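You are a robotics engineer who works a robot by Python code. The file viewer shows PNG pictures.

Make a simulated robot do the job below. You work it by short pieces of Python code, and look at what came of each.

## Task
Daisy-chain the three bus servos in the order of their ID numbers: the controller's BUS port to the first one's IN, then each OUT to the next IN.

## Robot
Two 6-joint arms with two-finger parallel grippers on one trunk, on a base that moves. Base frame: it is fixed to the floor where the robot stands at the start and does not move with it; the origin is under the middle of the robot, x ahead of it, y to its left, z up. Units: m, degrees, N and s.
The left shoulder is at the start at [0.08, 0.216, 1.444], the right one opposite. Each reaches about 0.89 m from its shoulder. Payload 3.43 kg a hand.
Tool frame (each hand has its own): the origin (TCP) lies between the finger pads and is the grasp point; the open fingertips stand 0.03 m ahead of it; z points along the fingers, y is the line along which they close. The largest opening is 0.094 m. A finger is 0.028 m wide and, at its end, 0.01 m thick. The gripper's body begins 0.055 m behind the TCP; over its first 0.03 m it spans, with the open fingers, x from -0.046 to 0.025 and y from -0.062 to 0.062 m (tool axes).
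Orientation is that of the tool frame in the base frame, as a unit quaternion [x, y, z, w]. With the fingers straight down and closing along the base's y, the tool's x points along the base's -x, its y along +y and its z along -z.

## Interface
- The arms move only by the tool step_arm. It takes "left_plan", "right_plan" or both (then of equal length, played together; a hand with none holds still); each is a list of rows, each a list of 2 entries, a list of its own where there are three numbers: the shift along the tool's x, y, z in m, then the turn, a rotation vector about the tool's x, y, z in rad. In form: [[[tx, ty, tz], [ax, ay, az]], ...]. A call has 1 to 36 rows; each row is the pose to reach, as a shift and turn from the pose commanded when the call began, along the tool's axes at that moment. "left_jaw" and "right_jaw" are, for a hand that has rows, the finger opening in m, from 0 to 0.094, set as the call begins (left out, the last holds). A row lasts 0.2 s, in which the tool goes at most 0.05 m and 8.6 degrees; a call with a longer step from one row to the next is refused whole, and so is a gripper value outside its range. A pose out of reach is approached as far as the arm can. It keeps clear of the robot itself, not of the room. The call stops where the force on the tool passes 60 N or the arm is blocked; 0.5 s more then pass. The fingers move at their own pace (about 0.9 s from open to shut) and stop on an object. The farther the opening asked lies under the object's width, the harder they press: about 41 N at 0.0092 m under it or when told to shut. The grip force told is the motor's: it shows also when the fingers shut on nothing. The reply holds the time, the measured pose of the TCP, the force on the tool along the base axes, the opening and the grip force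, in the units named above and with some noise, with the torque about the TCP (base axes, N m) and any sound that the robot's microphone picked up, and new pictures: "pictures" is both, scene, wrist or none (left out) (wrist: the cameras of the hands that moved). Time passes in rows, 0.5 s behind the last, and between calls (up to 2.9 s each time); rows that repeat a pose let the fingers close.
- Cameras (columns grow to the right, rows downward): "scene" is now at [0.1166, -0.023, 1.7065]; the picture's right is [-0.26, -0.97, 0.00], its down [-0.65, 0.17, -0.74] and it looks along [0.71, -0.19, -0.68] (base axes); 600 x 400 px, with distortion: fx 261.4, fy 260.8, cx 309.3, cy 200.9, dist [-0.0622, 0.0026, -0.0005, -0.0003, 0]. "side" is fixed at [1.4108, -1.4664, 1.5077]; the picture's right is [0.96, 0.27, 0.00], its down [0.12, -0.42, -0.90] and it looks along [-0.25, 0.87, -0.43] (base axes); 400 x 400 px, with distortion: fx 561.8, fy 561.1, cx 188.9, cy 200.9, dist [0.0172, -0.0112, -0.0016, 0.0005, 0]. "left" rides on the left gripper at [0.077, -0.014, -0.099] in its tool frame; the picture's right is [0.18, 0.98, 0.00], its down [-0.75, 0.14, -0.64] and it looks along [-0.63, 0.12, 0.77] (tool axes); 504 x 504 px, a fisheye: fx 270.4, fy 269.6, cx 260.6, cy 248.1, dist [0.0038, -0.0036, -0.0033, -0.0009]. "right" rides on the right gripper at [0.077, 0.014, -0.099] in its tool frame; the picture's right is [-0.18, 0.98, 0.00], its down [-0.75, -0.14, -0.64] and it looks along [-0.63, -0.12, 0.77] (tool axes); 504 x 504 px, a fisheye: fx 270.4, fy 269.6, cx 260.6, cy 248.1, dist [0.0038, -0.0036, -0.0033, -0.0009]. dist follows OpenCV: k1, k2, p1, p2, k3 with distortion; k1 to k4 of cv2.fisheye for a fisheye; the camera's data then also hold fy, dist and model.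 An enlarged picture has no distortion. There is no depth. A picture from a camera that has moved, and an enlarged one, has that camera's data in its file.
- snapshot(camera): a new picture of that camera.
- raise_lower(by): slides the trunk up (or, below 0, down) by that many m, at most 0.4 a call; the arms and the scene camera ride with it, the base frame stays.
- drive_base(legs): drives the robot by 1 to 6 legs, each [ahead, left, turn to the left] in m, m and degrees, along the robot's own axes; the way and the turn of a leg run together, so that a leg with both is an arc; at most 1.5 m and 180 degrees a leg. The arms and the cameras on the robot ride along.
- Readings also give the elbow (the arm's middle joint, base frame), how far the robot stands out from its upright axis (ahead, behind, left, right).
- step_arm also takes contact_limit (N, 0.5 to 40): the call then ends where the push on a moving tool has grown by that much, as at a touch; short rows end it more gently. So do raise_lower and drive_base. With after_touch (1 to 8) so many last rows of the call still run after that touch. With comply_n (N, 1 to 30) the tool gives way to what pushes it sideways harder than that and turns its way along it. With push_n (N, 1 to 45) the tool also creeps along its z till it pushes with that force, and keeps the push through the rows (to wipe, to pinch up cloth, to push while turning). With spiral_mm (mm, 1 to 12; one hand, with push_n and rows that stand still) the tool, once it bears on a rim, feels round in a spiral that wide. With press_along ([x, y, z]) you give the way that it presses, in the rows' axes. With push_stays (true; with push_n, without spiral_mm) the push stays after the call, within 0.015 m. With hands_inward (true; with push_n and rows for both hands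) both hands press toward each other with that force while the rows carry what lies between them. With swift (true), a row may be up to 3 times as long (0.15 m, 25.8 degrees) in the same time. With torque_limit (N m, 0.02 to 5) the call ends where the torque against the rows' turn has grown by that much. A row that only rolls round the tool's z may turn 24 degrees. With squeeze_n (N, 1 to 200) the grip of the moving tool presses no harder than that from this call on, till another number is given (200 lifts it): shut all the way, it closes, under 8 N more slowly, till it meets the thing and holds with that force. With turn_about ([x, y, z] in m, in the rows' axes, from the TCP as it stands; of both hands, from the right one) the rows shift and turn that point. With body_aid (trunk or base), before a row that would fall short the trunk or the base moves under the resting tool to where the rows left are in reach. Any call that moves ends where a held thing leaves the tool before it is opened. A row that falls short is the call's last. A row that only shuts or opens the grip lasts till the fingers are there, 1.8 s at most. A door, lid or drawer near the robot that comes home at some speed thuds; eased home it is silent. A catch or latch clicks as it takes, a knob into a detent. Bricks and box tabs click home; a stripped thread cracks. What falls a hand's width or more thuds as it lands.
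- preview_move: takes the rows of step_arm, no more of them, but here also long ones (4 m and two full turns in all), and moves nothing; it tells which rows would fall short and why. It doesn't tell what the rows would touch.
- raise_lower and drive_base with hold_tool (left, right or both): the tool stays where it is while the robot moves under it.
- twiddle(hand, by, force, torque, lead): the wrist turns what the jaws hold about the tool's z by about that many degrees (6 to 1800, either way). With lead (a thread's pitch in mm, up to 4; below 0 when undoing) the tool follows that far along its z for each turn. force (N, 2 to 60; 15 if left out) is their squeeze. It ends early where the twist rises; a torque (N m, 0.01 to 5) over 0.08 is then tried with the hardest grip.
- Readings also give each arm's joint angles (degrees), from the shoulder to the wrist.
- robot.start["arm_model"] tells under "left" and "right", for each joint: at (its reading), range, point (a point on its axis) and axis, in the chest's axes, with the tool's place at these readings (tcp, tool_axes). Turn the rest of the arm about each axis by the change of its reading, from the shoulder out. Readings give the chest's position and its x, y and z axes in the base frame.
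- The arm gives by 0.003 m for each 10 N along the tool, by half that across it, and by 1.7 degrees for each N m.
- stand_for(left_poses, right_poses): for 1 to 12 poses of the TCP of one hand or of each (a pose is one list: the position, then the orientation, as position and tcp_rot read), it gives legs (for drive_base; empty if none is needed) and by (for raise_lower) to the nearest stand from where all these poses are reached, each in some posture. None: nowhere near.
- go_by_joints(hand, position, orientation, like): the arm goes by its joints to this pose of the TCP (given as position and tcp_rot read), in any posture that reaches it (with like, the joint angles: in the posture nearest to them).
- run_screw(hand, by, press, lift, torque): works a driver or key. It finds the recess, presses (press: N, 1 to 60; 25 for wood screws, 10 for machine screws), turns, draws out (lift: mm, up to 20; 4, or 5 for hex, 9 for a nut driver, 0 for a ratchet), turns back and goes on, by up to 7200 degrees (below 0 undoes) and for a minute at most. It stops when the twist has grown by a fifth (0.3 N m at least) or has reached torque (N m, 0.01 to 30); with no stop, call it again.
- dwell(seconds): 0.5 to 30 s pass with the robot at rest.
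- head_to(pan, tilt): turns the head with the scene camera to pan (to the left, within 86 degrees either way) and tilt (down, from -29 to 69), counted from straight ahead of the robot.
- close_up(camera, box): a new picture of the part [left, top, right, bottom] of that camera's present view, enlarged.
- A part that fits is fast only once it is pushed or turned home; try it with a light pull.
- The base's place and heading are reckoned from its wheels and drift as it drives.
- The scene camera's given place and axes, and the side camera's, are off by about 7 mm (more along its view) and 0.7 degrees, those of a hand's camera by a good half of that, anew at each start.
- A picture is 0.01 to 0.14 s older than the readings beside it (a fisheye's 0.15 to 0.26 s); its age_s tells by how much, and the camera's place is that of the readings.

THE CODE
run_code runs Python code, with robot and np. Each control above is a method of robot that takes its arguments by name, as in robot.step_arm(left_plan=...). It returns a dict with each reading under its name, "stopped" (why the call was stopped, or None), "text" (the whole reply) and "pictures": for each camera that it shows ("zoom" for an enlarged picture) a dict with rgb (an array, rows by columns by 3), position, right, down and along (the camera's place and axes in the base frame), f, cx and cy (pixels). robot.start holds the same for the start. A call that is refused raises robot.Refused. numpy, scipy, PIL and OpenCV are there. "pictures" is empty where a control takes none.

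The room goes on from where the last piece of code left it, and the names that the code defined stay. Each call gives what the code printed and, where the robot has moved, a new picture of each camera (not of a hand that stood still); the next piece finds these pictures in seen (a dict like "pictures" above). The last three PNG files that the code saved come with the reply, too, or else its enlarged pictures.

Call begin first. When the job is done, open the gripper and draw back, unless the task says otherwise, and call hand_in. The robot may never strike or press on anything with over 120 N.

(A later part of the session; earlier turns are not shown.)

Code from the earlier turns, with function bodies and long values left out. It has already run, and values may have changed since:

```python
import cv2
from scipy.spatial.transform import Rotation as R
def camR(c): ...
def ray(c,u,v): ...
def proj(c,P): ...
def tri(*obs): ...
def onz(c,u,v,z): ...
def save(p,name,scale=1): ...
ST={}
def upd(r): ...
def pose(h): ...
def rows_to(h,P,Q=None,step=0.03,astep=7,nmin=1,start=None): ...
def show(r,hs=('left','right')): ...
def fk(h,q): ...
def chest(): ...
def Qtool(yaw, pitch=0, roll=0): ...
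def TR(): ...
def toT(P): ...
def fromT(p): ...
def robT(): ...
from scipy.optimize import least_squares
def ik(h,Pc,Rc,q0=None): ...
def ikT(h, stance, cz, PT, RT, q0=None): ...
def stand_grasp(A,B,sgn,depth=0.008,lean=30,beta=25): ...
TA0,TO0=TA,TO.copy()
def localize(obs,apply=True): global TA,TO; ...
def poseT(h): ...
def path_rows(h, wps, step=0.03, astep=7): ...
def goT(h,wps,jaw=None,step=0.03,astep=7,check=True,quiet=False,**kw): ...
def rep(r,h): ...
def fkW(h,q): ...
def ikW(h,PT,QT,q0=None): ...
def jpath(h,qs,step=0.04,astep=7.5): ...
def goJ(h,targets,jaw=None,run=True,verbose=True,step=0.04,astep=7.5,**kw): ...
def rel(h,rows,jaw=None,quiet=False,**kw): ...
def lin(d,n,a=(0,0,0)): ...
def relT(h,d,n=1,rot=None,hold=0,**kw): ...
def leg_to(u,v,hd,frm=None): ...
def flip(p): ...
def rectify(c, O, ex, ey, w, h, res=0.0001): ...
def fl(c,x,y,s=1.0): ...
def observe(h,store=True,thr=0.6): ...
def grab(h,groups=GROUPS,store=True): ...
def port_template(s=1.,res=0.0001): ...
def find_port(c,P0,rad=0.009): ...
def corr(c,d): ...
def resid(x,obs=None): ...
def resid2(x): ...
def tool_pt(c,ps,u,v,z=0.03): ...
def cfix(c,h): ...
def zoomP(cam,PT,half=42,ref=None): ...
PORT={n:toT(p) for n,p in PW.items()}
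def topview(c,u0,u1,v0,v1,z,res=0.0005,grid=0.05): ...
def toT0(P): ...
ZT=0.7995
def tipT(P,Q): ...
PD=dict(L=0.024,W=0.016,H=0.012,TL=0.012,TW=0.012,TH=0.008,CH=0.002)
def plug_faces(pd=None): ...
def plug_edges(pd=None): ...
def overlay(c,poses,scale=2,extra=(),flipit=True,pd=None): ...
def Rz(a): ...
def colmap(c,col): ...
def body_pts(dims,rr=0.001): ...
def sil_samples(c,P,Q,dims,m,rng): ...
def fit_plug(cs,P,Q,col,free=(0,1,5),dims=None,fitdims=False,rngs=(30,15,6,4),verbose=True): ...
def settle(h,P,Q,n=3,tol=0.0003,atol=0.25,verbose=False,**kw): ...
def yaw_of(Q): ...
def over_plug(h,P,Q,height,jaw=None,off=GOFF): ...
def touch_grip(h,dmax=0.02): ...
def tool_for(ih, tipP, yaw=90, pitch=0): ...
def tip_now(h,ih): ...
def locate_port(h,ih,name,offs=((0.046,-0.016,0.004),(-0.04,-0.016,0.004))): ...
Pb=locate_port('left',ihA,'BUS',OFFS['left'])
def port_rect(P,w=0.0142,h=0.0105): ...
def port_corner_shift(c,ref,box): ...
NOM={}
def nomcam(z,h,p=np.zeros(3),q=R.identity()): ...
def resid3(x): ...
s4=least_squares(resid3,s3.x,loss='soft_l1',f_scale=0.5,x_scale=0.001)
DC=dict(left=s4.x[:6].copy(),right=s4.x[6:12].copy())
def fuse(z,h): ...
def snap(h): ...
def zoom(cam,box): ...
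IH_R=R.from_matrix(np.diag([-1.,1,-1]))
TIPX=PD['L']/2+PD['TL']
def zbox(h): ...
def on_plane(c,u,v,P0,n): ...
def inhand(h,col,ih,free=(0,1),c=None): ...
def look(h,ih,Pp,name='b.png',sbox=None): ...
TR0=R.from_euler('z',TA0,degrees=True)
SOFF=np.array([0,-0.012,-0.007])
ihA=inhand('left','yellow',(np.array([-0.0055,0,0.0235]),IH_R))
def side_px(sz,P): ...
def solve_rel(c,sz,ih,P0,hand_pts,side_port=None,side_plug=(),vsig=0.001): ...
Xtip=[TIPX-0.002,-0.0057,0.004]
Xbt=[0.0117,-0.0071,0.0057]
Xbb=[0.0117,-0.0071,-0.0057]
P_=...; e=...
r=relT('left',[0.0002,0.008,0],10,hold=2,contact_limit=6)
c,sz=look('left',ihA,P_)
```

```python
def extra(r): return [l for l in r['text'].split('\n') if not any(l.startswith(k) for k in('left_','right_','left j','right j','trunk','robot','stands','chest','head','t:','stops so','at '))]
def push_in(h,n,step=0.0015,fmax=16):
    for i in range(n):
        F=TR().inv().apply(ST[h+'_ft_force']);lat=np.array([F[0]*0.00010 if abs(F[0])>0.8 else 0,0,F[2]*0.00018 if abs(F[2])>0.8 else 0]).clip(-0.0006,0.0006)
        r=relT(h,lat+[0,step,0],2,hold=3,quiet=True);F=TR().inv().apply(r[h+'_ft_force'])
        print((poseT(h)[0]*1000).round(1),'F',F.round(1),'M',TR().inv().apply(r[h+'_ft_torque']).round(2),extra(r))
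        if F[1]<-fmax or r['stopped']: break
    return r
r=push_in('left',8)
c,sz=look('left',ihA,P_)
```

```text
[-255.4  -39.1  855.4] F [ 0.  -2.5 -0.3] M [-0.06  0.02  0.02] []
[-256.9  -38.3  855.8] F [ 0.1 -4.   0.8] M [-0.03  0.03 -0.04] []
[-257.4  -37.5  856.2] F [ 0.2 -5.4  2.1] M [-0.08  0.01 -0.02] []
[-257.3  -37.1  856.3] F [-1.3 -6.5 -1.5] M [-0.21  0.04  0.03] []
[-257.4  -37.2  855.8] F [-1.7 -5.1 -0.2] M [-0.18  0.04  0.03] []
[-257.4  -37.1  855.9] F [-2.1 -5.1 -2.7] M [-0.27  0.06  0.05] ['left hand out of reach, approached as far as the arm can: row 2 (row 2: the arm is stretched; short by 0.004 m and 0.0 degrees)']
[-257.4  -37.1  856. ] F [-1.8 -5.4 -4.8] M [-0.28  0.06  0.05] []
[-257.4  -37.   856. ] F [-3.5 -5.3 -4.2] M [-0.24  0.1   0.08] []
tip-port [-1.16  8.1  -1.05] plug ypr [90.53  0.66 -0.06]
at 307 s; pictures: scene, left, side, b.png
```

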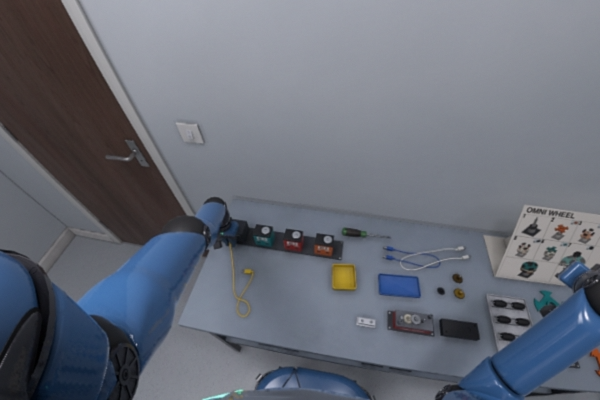

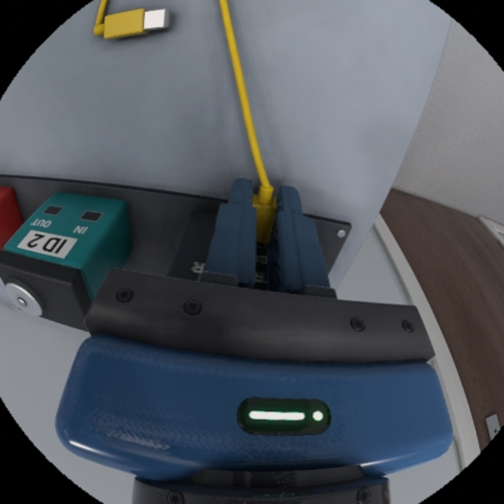

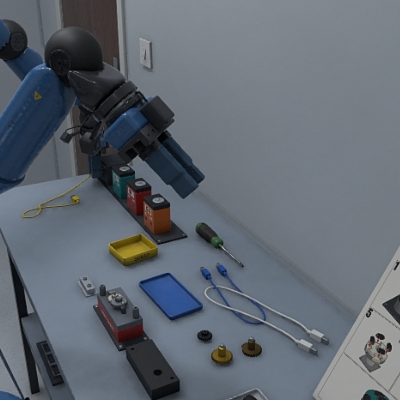

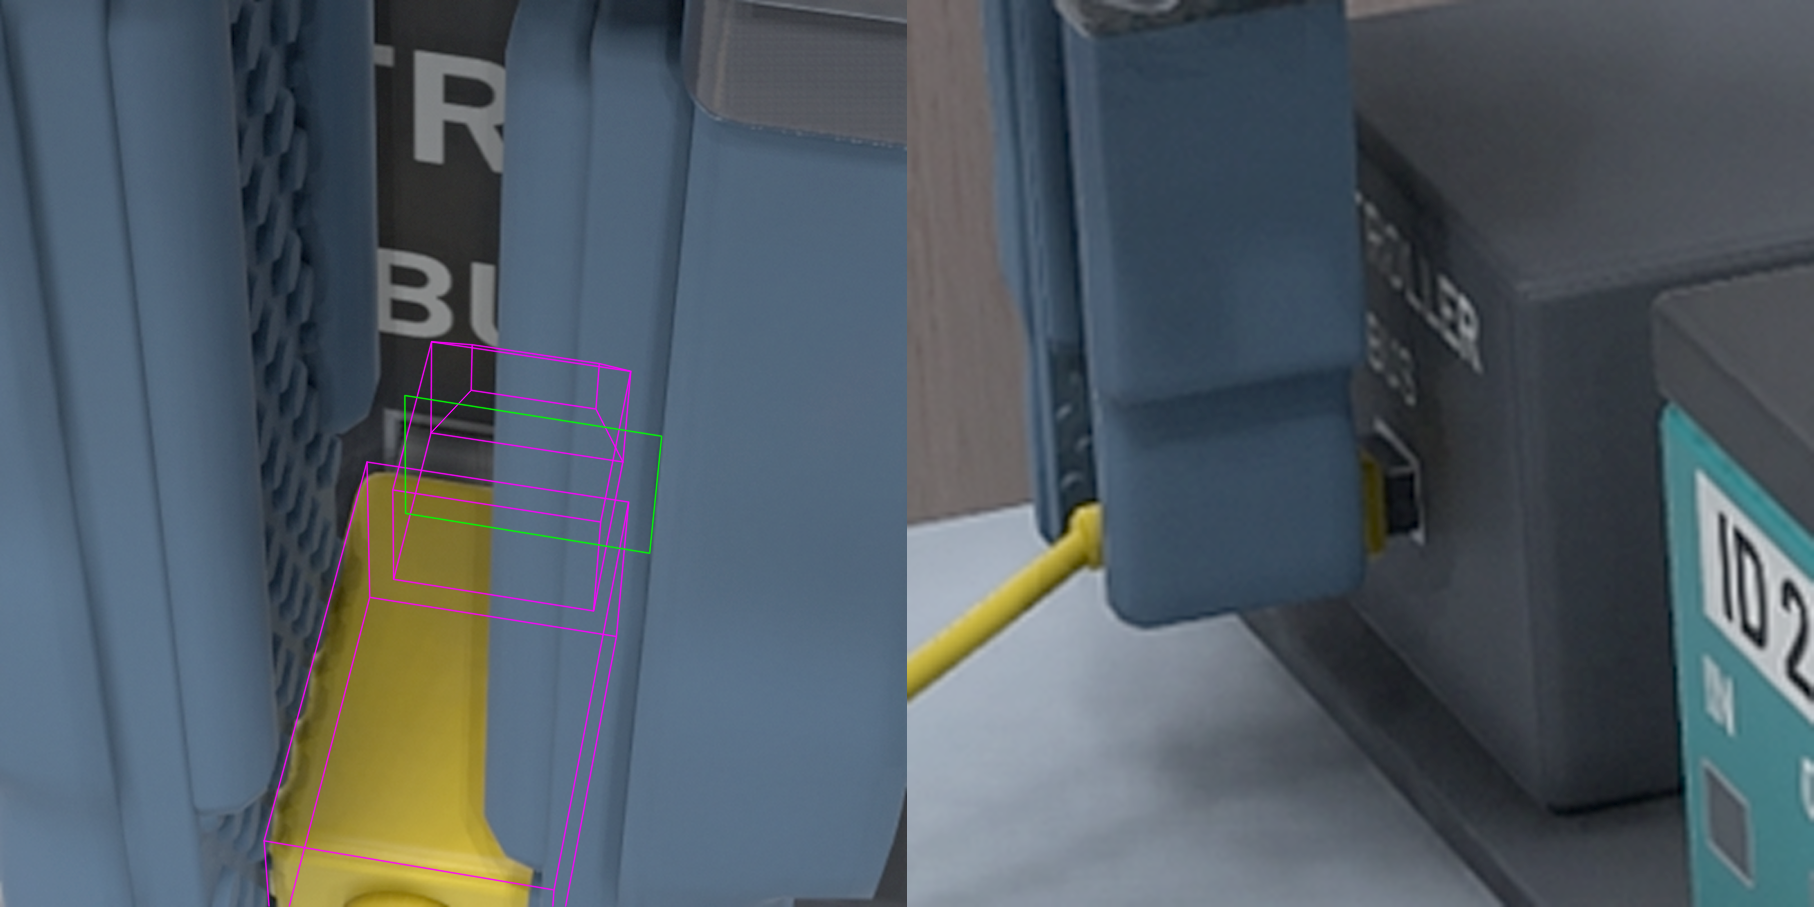

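```python
r=relT('left',[0,-0.005,0],2,hold=2)
r=rel('left',[[0,0,0]]*4,jaw=0.03)
r=relT('left',[0,-0.002,0.03],4)
r=upd(robot.raise_lower(by=-0.09,hold_tool='left'));rep(r,'left');print(r['chest position'],toT(r['right_position']),toT(r['right_elbow']))
upd(robot.dwell(seconds=0.5))
c=zoomP('left',PORT['BUS']+[0,-0.015,0],half=42)
Pa,Qa,_=fit_plug([c],PORT['BUS']+[0,-0.016,0],Rz(90),'yellow',free=(0,1,5))
save(overlay(c,[(Pa,Qa)],extra=port_rect(PORT['BUS'])),'a.png')
```

```text
left T [-0.2574 -0.0371  0.8558] F [-3.  -1.7 -2.5] M [-0.13  0.08  0.1 ] open 0.0138 41.5 J [21.7, 40.5, 0.0, 20.2, -0.1, -60.9, -21.1] []
left T [-0.2574 -0.0374  0.8562] F [ 0.6 -0.4  0.1] M [-0.   -0.01  0.01] open 0.0297 0.1 J [21.7, 40.4, 0.0, 20.3, -0.2, -61.1, -21.1] []
left T [-0.2556 -0.0401  0.886 ] F [ 0.6  0.1 -0.5] M [0.02 0.01 0.02] open 0.0297 0.0 J [21.8, 31.8, 0.0, 42.6, -0.1, -74.4, -21.6] []
left T [-0.2558 -0.0388  0.889 ] F [-0.2  0.2 -0.2] M [ 0.01 -0.02  0.01] open 0.0297 0.1 J [21.8, 27.4, 0.0, 66.7, -0.1, -94.1, -21.6] []
[0.5296, -0.6923, 1.4109] [ 0.6845 -0.2022  1.1276] [ 0.4188 -0.4678  1.0535]
plug [-257.   -29.1  831.9] ypr [88.  0.  0.] dims [24.2 14.2 12.1] n [62] med 0.099
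at 314 s; pictures: scene, right, left, side, a.png
```

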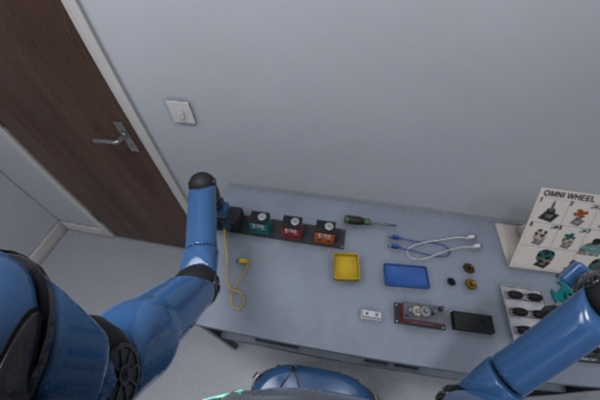

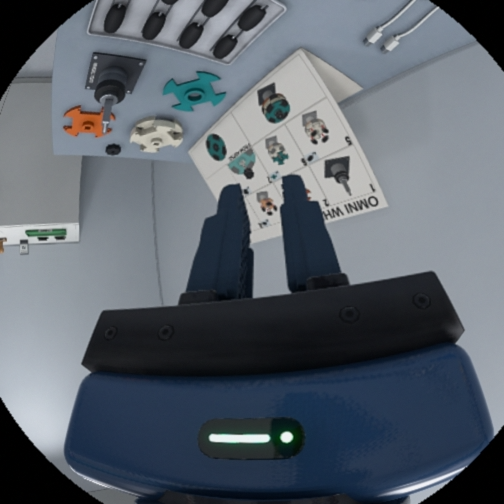

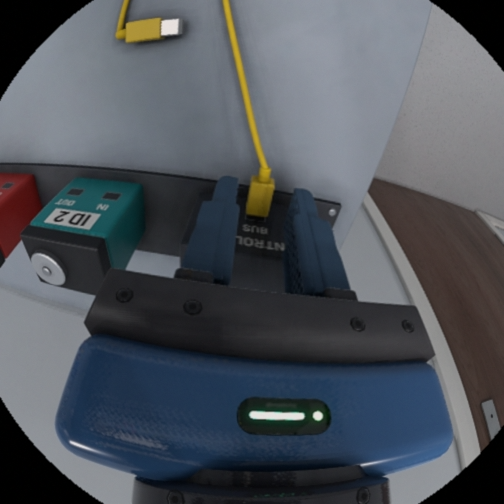

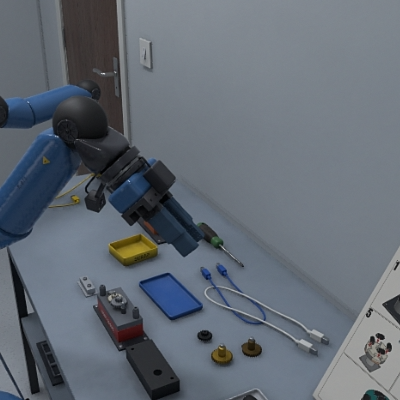

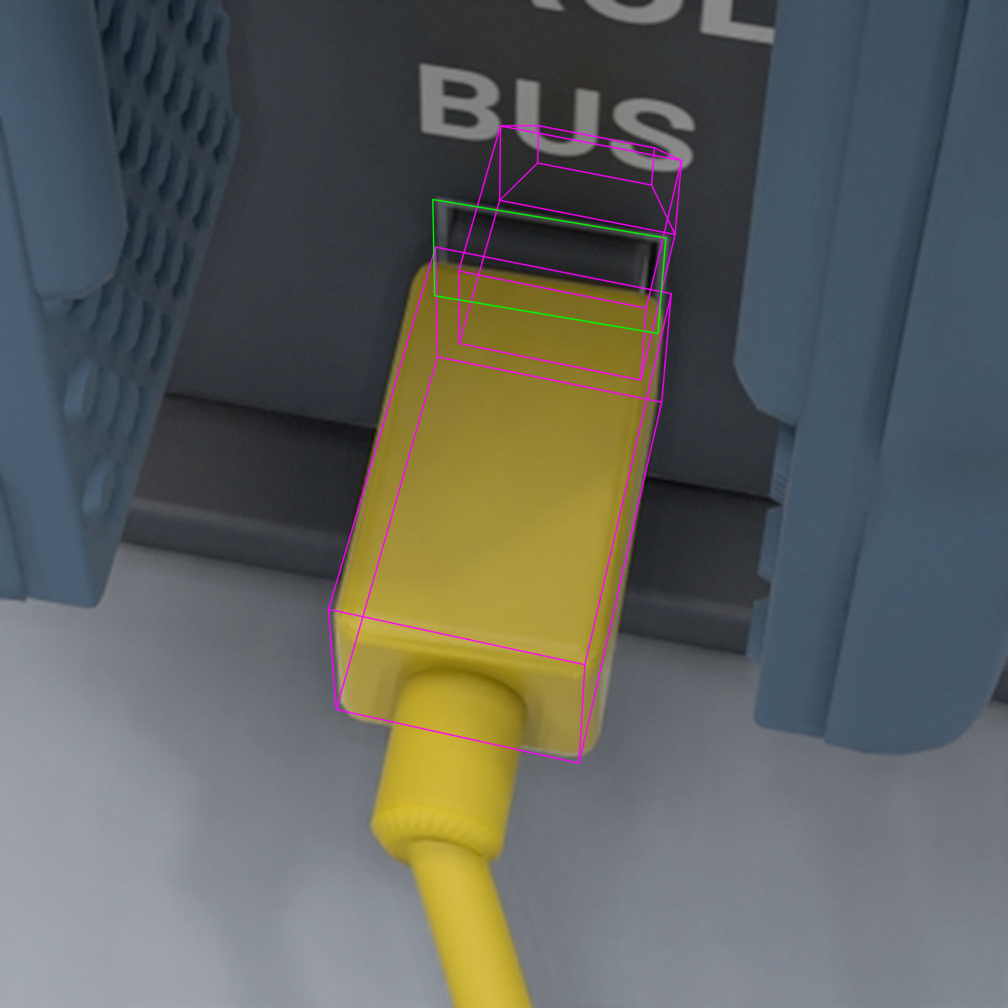

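```python
r=goJ('right',[[88,5,0,135,0,-95,0]],verbose=False)
p,q=c['tool'];tgt=np.array([-0.2571,-0.0296-0.0075,0.8319+0.0235]);d=tgt-p;print(d)
r=relT('left',[d[0],d[1],0],2,hold=1,jaw=0.024)
r=relT('left',[0,0,d[2]],8,hold=1,contact_limit=4)
c=zoom('left',zbox('left'));ihA=inhand('left','yellow',(np.array([-0.0075,0,0.0235]),IH_R),c=c)
r=relT('left',[-ihA[0][1],0,0],1,hold=1)
r=rel('left',[[0,0,0]]*7,jaw=0.0)
ihA=inhand('left','yellow',ihA)
r=push_in('left',6)
c,sz=look('left',ihA,PORT['BUS'])
```

```text
right T [ 0.8121 -0.5023  1.1293] F [-0.1 -0.1  0.3] M [0.01 0.01 0.05] open 0.0202 0.0 J [88.0, 5.1, 0.0, 135.4, 0.2, -95.7, -0.1] []
[-0.0005  0.0022 -0.0325]
left T [-0.2563 -0.0358  0.8865] F [-0.1 -0.4  0.1] M [ 0.02 -0.02 -0.02] open 0.0237 0.0 J [21.7, 27.8, 0.0, 66.0, -0.1, -93.9, -21.6] []
left T [-0.2565 -0.0372  0.8538] F [-0.9  0.4 -0.5] M [0.01 0.02 0.  ] open 0.0237 0.0 J [21.8, 28.5, 0.0, 58.9, -0.1, -87.4, -21.6] []
in tool [-8.73 -0.13 23.5 ] [ 0. -0.  0.]
left T [-0.2564 -0.0369  0.8539] F [ 0.8  0.1 -0.6] M [0.   0.01 0.  ] open 0.0237 0.2 J [21.8, 28.6, 0.0, 58.8, -0.1, -87.4, -21.6] []
left T [-0.2556 -0.0358  0.8543] F [-1.8 -0.2 -1. ] M [0.06 0.01 0.03] open 0.0137 41.1 J [21.7, 28.6, 0.0, 58.8, -0.1, -87.4, -21.4] []
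in tool [-8.3   0.32 23.5 ] [0. 0. 0.]
[-255.7  -35.7  854.4] F [-0.8 -2.9  0. ] M [-0.09  0.02  0.04] []
[-255.7  -35.7  854.5] F [ 1.6 -7.  -0.8] M [-0.15 -0.01  0.  ] []
[-255.8  -35.6  854.5] F [ 1.7 -8.4  1.7] M [-0.13 -0.03 -0.05] []
[-256.2  -32.5  854.7] F [-0.4 -7.9  0.4] M [-0.19 -0.02  0.01] []
[-256.3  -32.1  854.6] F [ 1.1 -7.4  0.5] M [-0.18 -0.02 -0.03] []
[-257.   -31.5  853.6] F [ 0.1 -8.7  0. ] M [-0.18 -0.03 -0.04] ['heard: snap']
tip-port [ 0.37 13.9  -1.86] plug ypr [90.29  0.74  0.01]
at 328 s; pictures: scene, right, left, side, b.png
```

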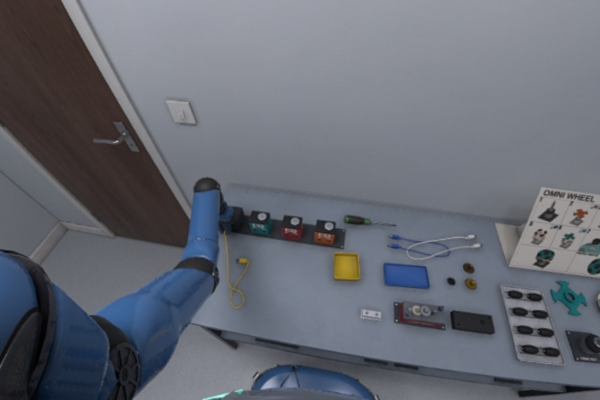

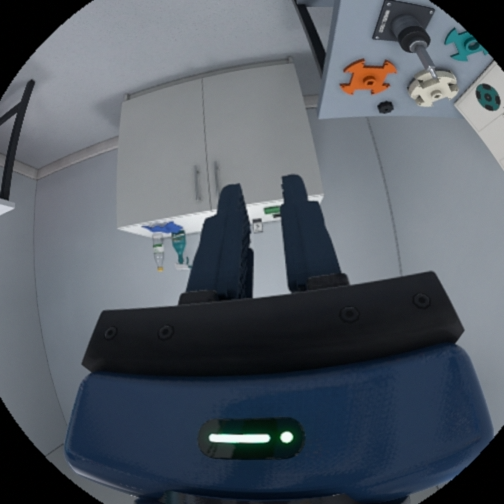

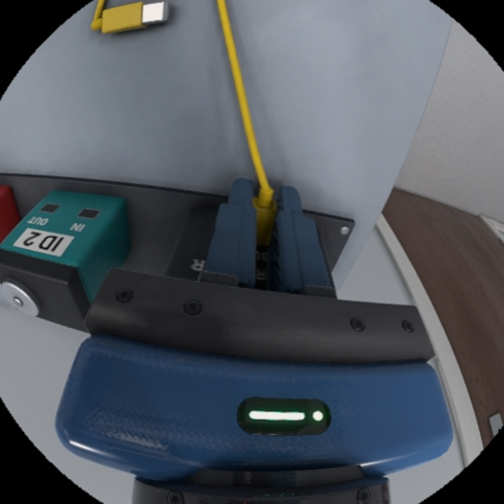

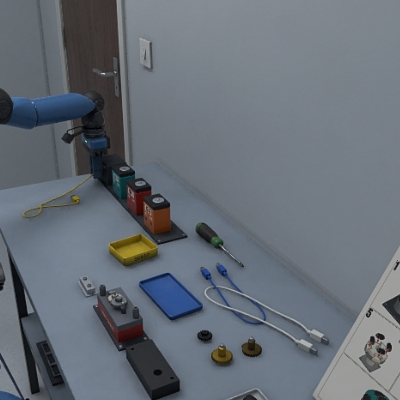

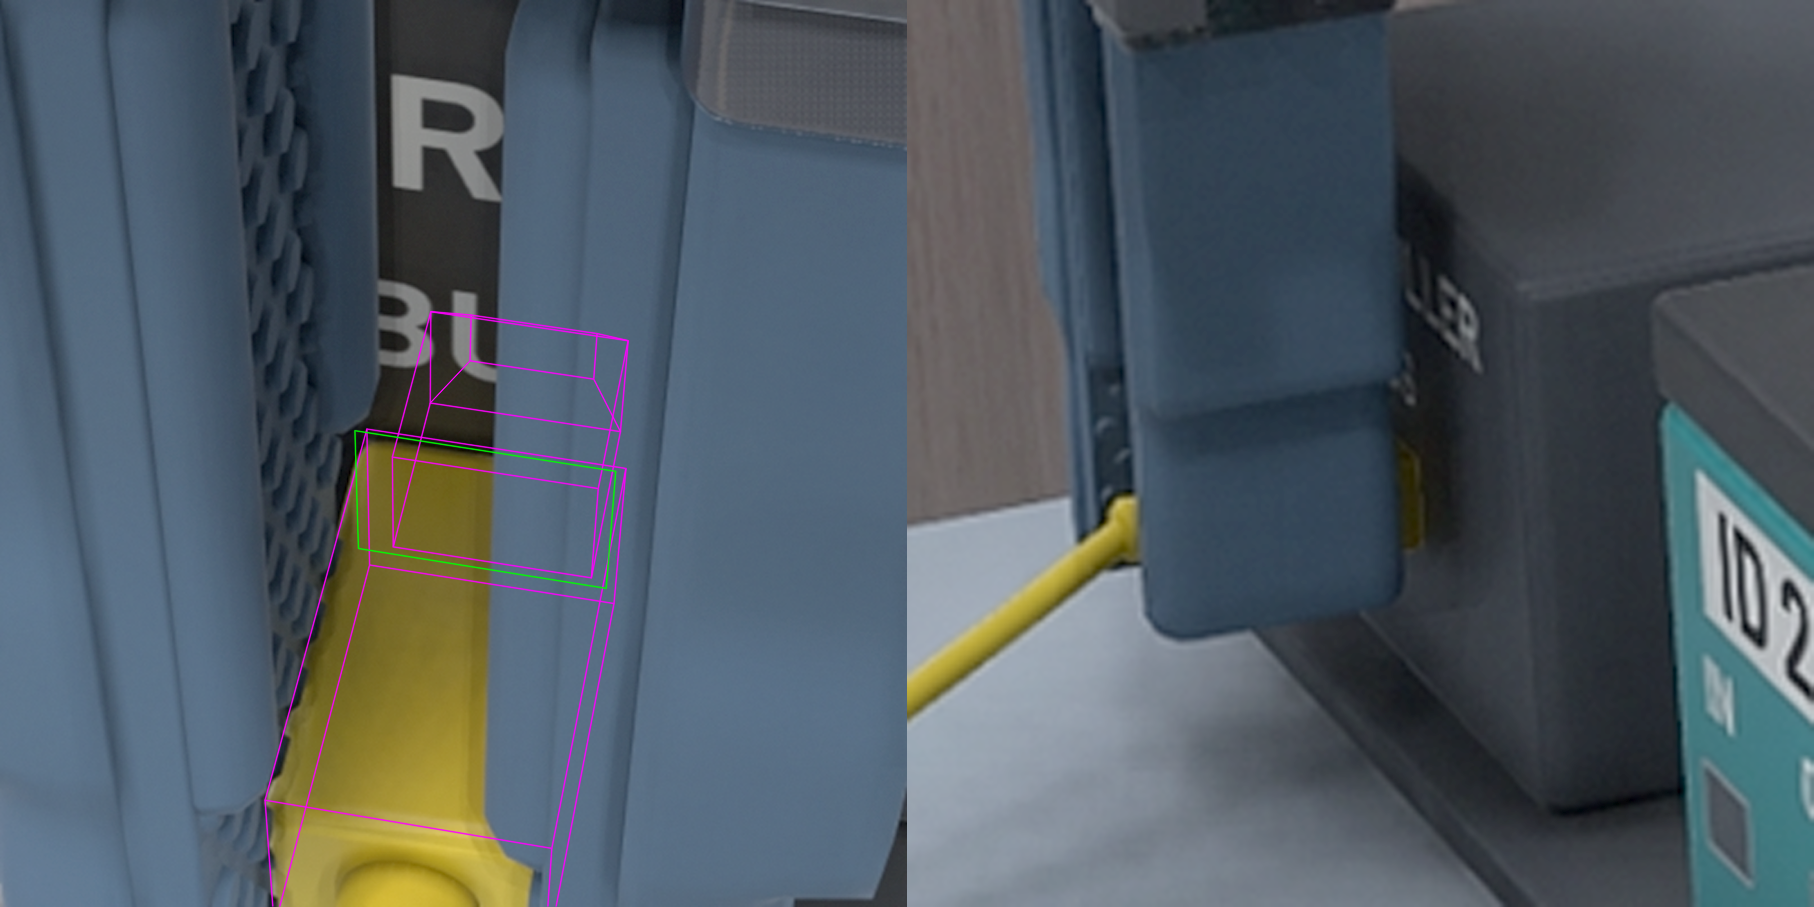

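```python
def Fnow(h): return TR().inv().apply(ST[h+'_ft_force'])
def pull_test(h,fp=3.0):
    for i in range(10):
        r=relT(h,[0,-0.0012,0],1,hold=3,quiet=True);F=Fnow(h);print(' pull',(poseT(h)[0]*1000).round(1),F.round(1),extra(r))
        if F[1]>fp: break
    r=relT(h,[0,F[1]*0.0003,0],1,hold=3,quiet=True);print(' rest',Fnow(h).round(1))
r=push_in('left',2,fmax=12)
pull_test('left')
r=rel('left',[[0,0,0]]*4,jaw=0.024)
r=relT('left',[0,-0.001,0.03],6,contact_limit=4)
r=relT('left',[0,-0.02,0.02],4,jaw=0.04)
upd(robot.dwell(seconds=0.5))
c=zoomP('left',PORT['BUS']+[0,-0.015,0],half=42)
sz=zoom('side',[65,135,131,201])
save(np.hstack([overlay(c,[],scale=1.6)[:800,:800],cv2.resize(sz['rgb'],(800,800),interpolation=cv2.INTER_CUBIC)]),'a.png')
```

```text
[-257.1  -31.4  853.6] F [  0.9 -11.7   2.2] M [-0.21  0.02 -0.06] []
[-257.1  -31.3  853.7] F [ -0.6 -14.8   0.4] M [-0.24 -0.03 -0.05] []
 pull [-257.   -31.3  853.7] [ -1.1 -13.5   0.1] []
 pull [-257.   -31.3  853.6] [ -1.5 -10.6   0.1] []
 pull [-257.   -31.3  853.6] [-1.6 -8.6 -0.1] []
 pull [-257.   -31.5  853.4] [-0.6 -4.1 -0.9] []
 pull [-257.1  -31.5  853.4] [ 0.3 -2.9 -0.4] []
 pull [-257.   -31.6  853.3] [-2.6  0.8 -0.4] []
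 pull [-257.   -31.6  853.3] [-0.5  2.5  0.1] []
 pull [-257.   -31.8  853.2] [-1.7  6.7 -0.4] []
 rest [-0.5  3.5 -0.6]
left T [-0.2559 -0.0328  0.8526] F [ 0.1  0.1 -0.3] M [ 0.01  0.05 -0.03] open 0.0237 0.0 J [21.6, 29.3, 0.0, 57.7, -0.1, -87.0, -21.4] []
left T [-0.2558 -0.0326  0.8851] F [-0.6 -0.7  0. ] M [-0.01 -0.01 -0.01] open 0.0237 0.0 J [21.6, 28.3, 0.0, 64.9, -0.1, -93.2, -21.4] []
left T [-0.2561 -0.0543  0.9055] F [-0.9  0.4 -0.1] M [ 0.01 -0.    0.01] open 0.0397 0.0 J [22.4, 24.8, 0.0, 74.1, -0.1, -98.9, -22.3] []
at 343 s; pictures: scene, left, side, a.png
```

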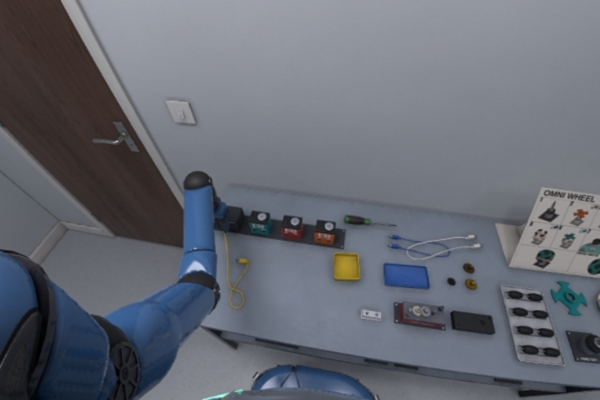

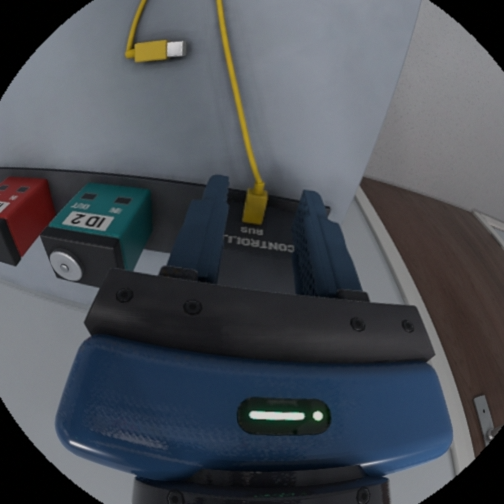

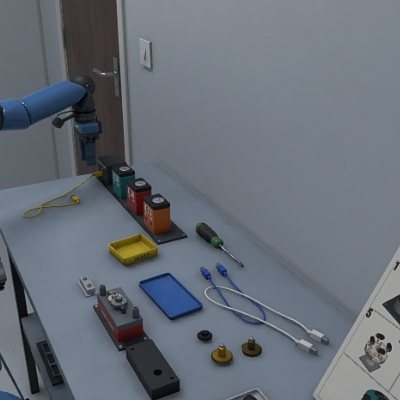

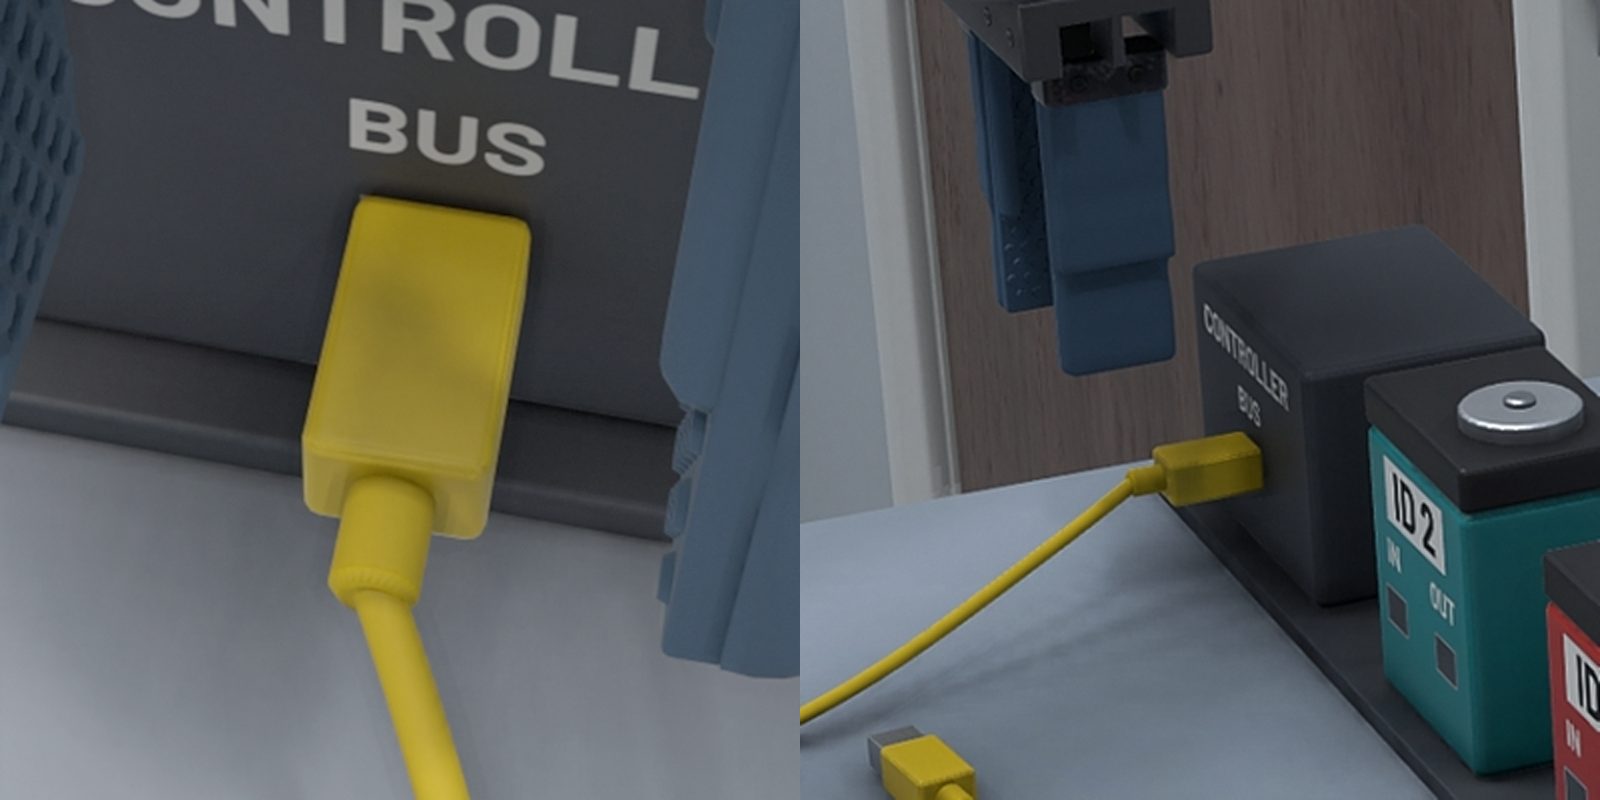

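```python
L=snap('left');pb=toT(onz(L,150,51,ZT+0.009));pt=toT(onz(L,176,49,ZT+0.008));yb=np.degrees(np.arctan2(*(pt-pb)[1::-1]));print(pb,yb)
pb[2]=ZT+0.0068
def hover(h,P,yaw,height,jaw=None,off=0.007,via=()):
    g=np.array(P)-off*np.array([np.cos(np.radians(yaw)),np.sin(np.radians(yaw)),0]);T=tipT([g[0],g[1],ZT+height],Qtool(yaw))
    return goT(h,list(via)+[T,T],jaw=jaw,step=0.02)
def measure(h,col,P,Q,free=(0,1,5),dims=None,name='a.png',rngs=(40,20,8,4)):
    upd(robot.dwell(seconds=0.5));c=zoomP(h,P,half=45);P,Q,d=fit_plug([c],P,Q,col,free=free,rngs=rngs,dims=dims)
    p,q=c['tool'];print('in tool',(q.inv().apply(P-p)*1000).round(1),np.degrees((IH_R.inv()*q.inv()*Q).as_rotvec()).round(1))
    save(overlay(c,[(P,Q)],scale=1.6),name);return P,Q,c
r=hover('left',pb,yb,0.035,jaw=0.034)
Pq,Qq,c=measure('left','yellow',pb,Rz(yb))
```

```text
[-0.1613 -0.1295  0.8085] -174.25724161119754
left T [-0.1539 -0.1277  0.8642] F [-0.6 -0.2 -0.2] M [ 0.01 -0.05  0.01] open 0.0335 0.0 J [13.0, 7.4, 0.0, 91.6, -0.1, -98.8, 82.9] []
plug [-161.8 -129.2  806.3] ypr [-173.8    0.     0. ] dims [24.2 14.2 12.1] n [75] med 0.044
in tool [-7.6  1.7 58.4] [0.1 0.1 0.4]
at 347 s; pictures: scene, left, side, a.png
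```

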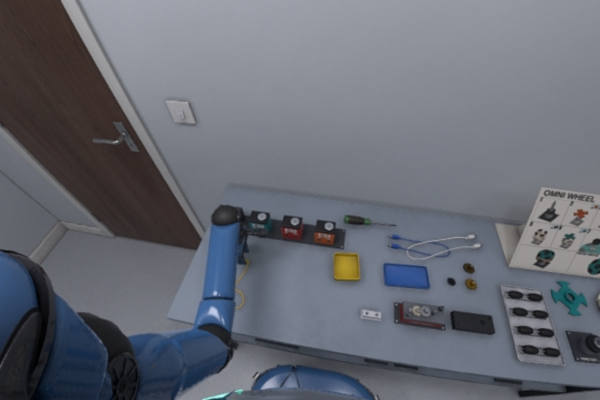

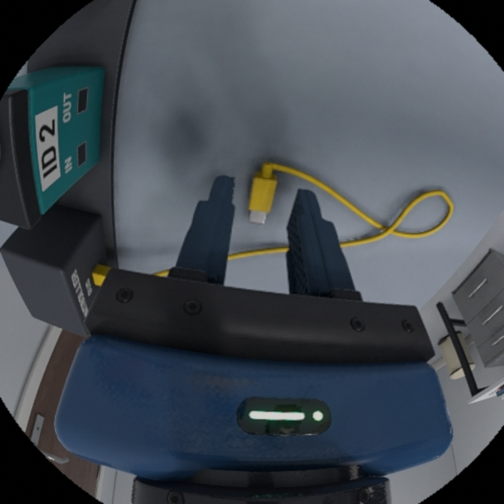

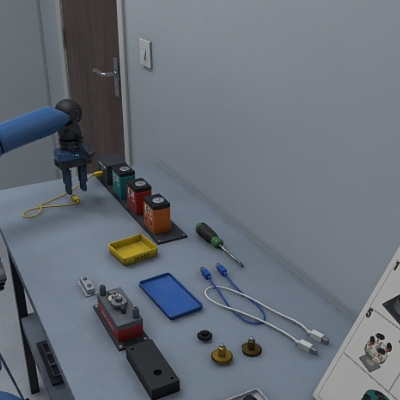

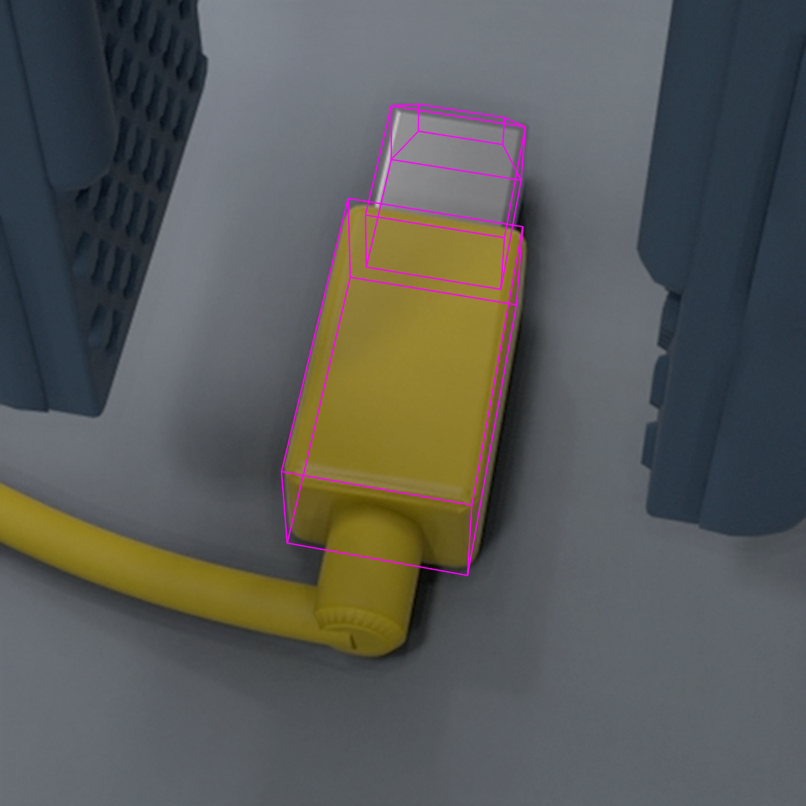

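```python
def align_down(h,P,Q,c,off,height=0.015,jaw=0.024):
    p,q=c['tool'];y=yaw_of(Q);g=P-off*np.array([np.cos(np.radians(y)),np.sin(np.radians(y)),0]);tp,tq=tipT([g[0],g[1],ZT+height],Qtool(y))
    return relT(h,tp-p,4,rot=np.degrees((tq*q.inv()).as_rotvec()),hold=1,jaw=jaw,quiet=True)
r=align_down('left',Pq,Qq,c,0.003)
Pq,Qq,c=measure('left','yellow',Pq,Qq,rngs=(20,8,4))
p,q=c['tool'];e=q.inv().apply(Pq-p);r=rel('left',[[e[0]+0.003,e[1],0]]*2,quiet=True)
r=touch_grip('left')
r=relT('left',[0,0,0.035],5)
ihB=inhand('left','yellow',(np.array([-0.003,0,0.0237]),IH_R))
c=zoom('left',zbox('left'));p,q=c['tool'];save(overlay(c,[(p+q.apply(ihB[0]),q*ihB[1])],scale=1.6),'b.png')
```

```text
plug [-161.4 -129.8  806.3] ypr [-173.2    0.     0. ] dims [24.2 14.2 12.1] n [95] med 0.076
in tool [-1.5 -1.2 36.7] [0.1 0.  0.9]
STOPPED stopped in row 11 (left hand): the force on the tool changed by as much as was asked; the commanded pose now lies on the row's line, as far along as the tool got
left T [-0.1581 -0.1278  0.8352] F [-1.1  0.3  0.5] M [-0.01 -0.01 -0.01] open 0.0236 0.2 J [13.5, 7.5, 0.0, 85.9, 0.0, -93.4, 82.2] []
tip z at touch 0.8052002398318782
left T [-0.157  -0.1282  0.8337] F [-0.2 -0.1  0.2] M [0.01 0.01 0.02] open 0.0138 41.1 J [13.5, 7.7, 0.0, 85.8, 0.0, -93.8, 82.6] []
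left T [-0.1572 -0.1291  0.8687] F [-0.4  0.4 -0.4] M [ 0.02  0.04 -0.01] open 0.0138 41.1 J [13.5, 7.6, 0.0, 92.3, 0.0, -100.1, 82.6] []
in tool [-2.6  -0.69 23.7 ] [0. 0. 0.]
at 356 s; pictures: scene, left, side, a.png, b.png
```

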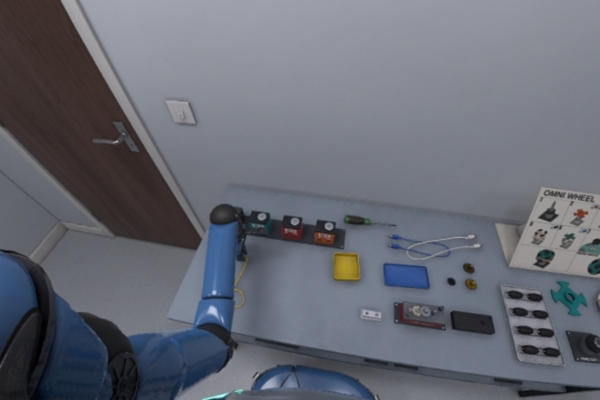

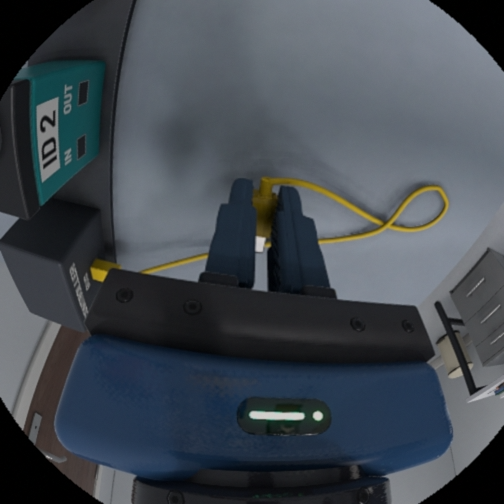

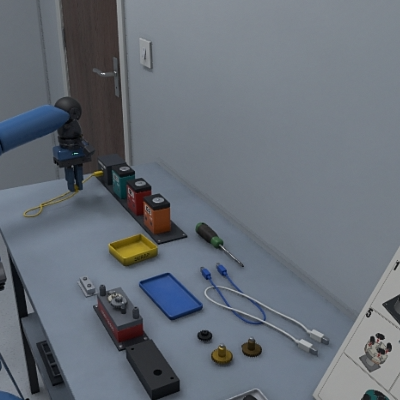

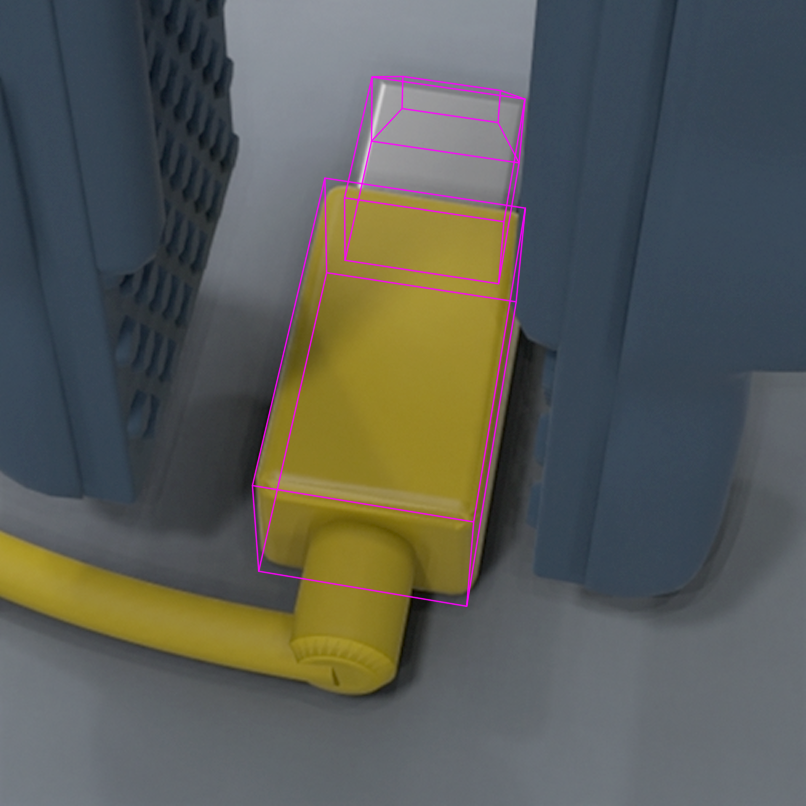

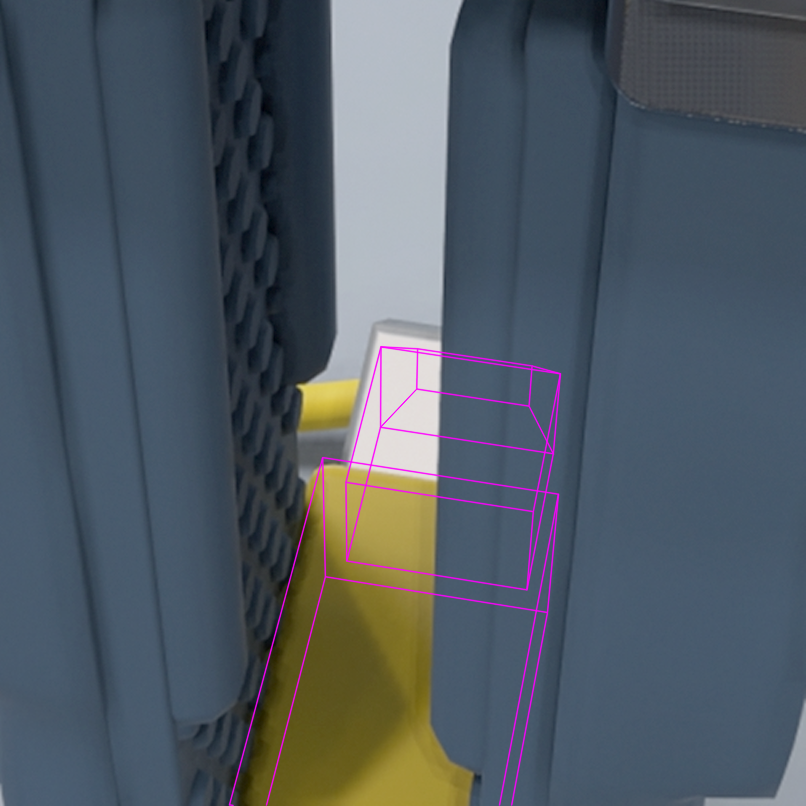

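```python
r=goT('left',[tipT([-0.08,-0.15,ZT+0.04],Qtool(120)),tipT([-0.06,-0.10,ZT+0.025],Qtool(90))],step=0.012,astep=5)
r=relT('left',[0,0.005,-0.028],20,contact_limit=2.5)
r=rel('left',[[0,0,0]]*4,jaw=0.03)
r=relT('left',[0,0,0.022],4)
p,q=poseT('left')
Pq,Qq,c=measure('left','yellow',np.array([p[0],p[1]+0.003,ZT+0.0068]),Rz(90))
```

```text
left T [-0.0605 -0.0999  0.8559] F [ 0.2 -0.5  0. ] M [0. 0. 0.] open 0.0138 41.1 J [-0.2, 10.2, 0.0, 86.5, 0.3, -96.6, 0.3] []
STOPPED stopped in row 17 (left hand): the force on the tool changed by as much as was asked; the commanded pose now lies on the row's line, as far along as the tool got
left T [-0.0617 -0.0948  0.8335] F [-0.8  0.1  0.4] M [-0.03  0.01 -0.03] open 0.0138 40.8 J [-0.1, 11.1, 0.0, 81.5, 0.3, -92.5, 0.2] []
left T [-0.0617 -0.0947  0.8332] F [0.  0.3 0.9] M [0.01 0.03 0.  ] open 0.0296 0.1 J [-0.1, 11.1, 0.0, 81.4, 0.3, -92.4, -0.3] []
left T [-0.0604 -0.0949  0.8572] F [0.1 0.4 0.6] M [ 0.02  0.01 -0.02] open 0.0296 0.0 J [-0.1, 10.9, 0.0, 85.8, 0.3, -96.5, -0.3] []
plug [-61.  -90.5 806.3] ypr [82.3  0.   0. ] dims [24.2 14.2 12.1] n [65] med 0.132
in tool [-4.9  0.6 50.5] [ 0.3  0.1 -7.5]
at 368 s; pictures: scene, left, side, a.png
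```

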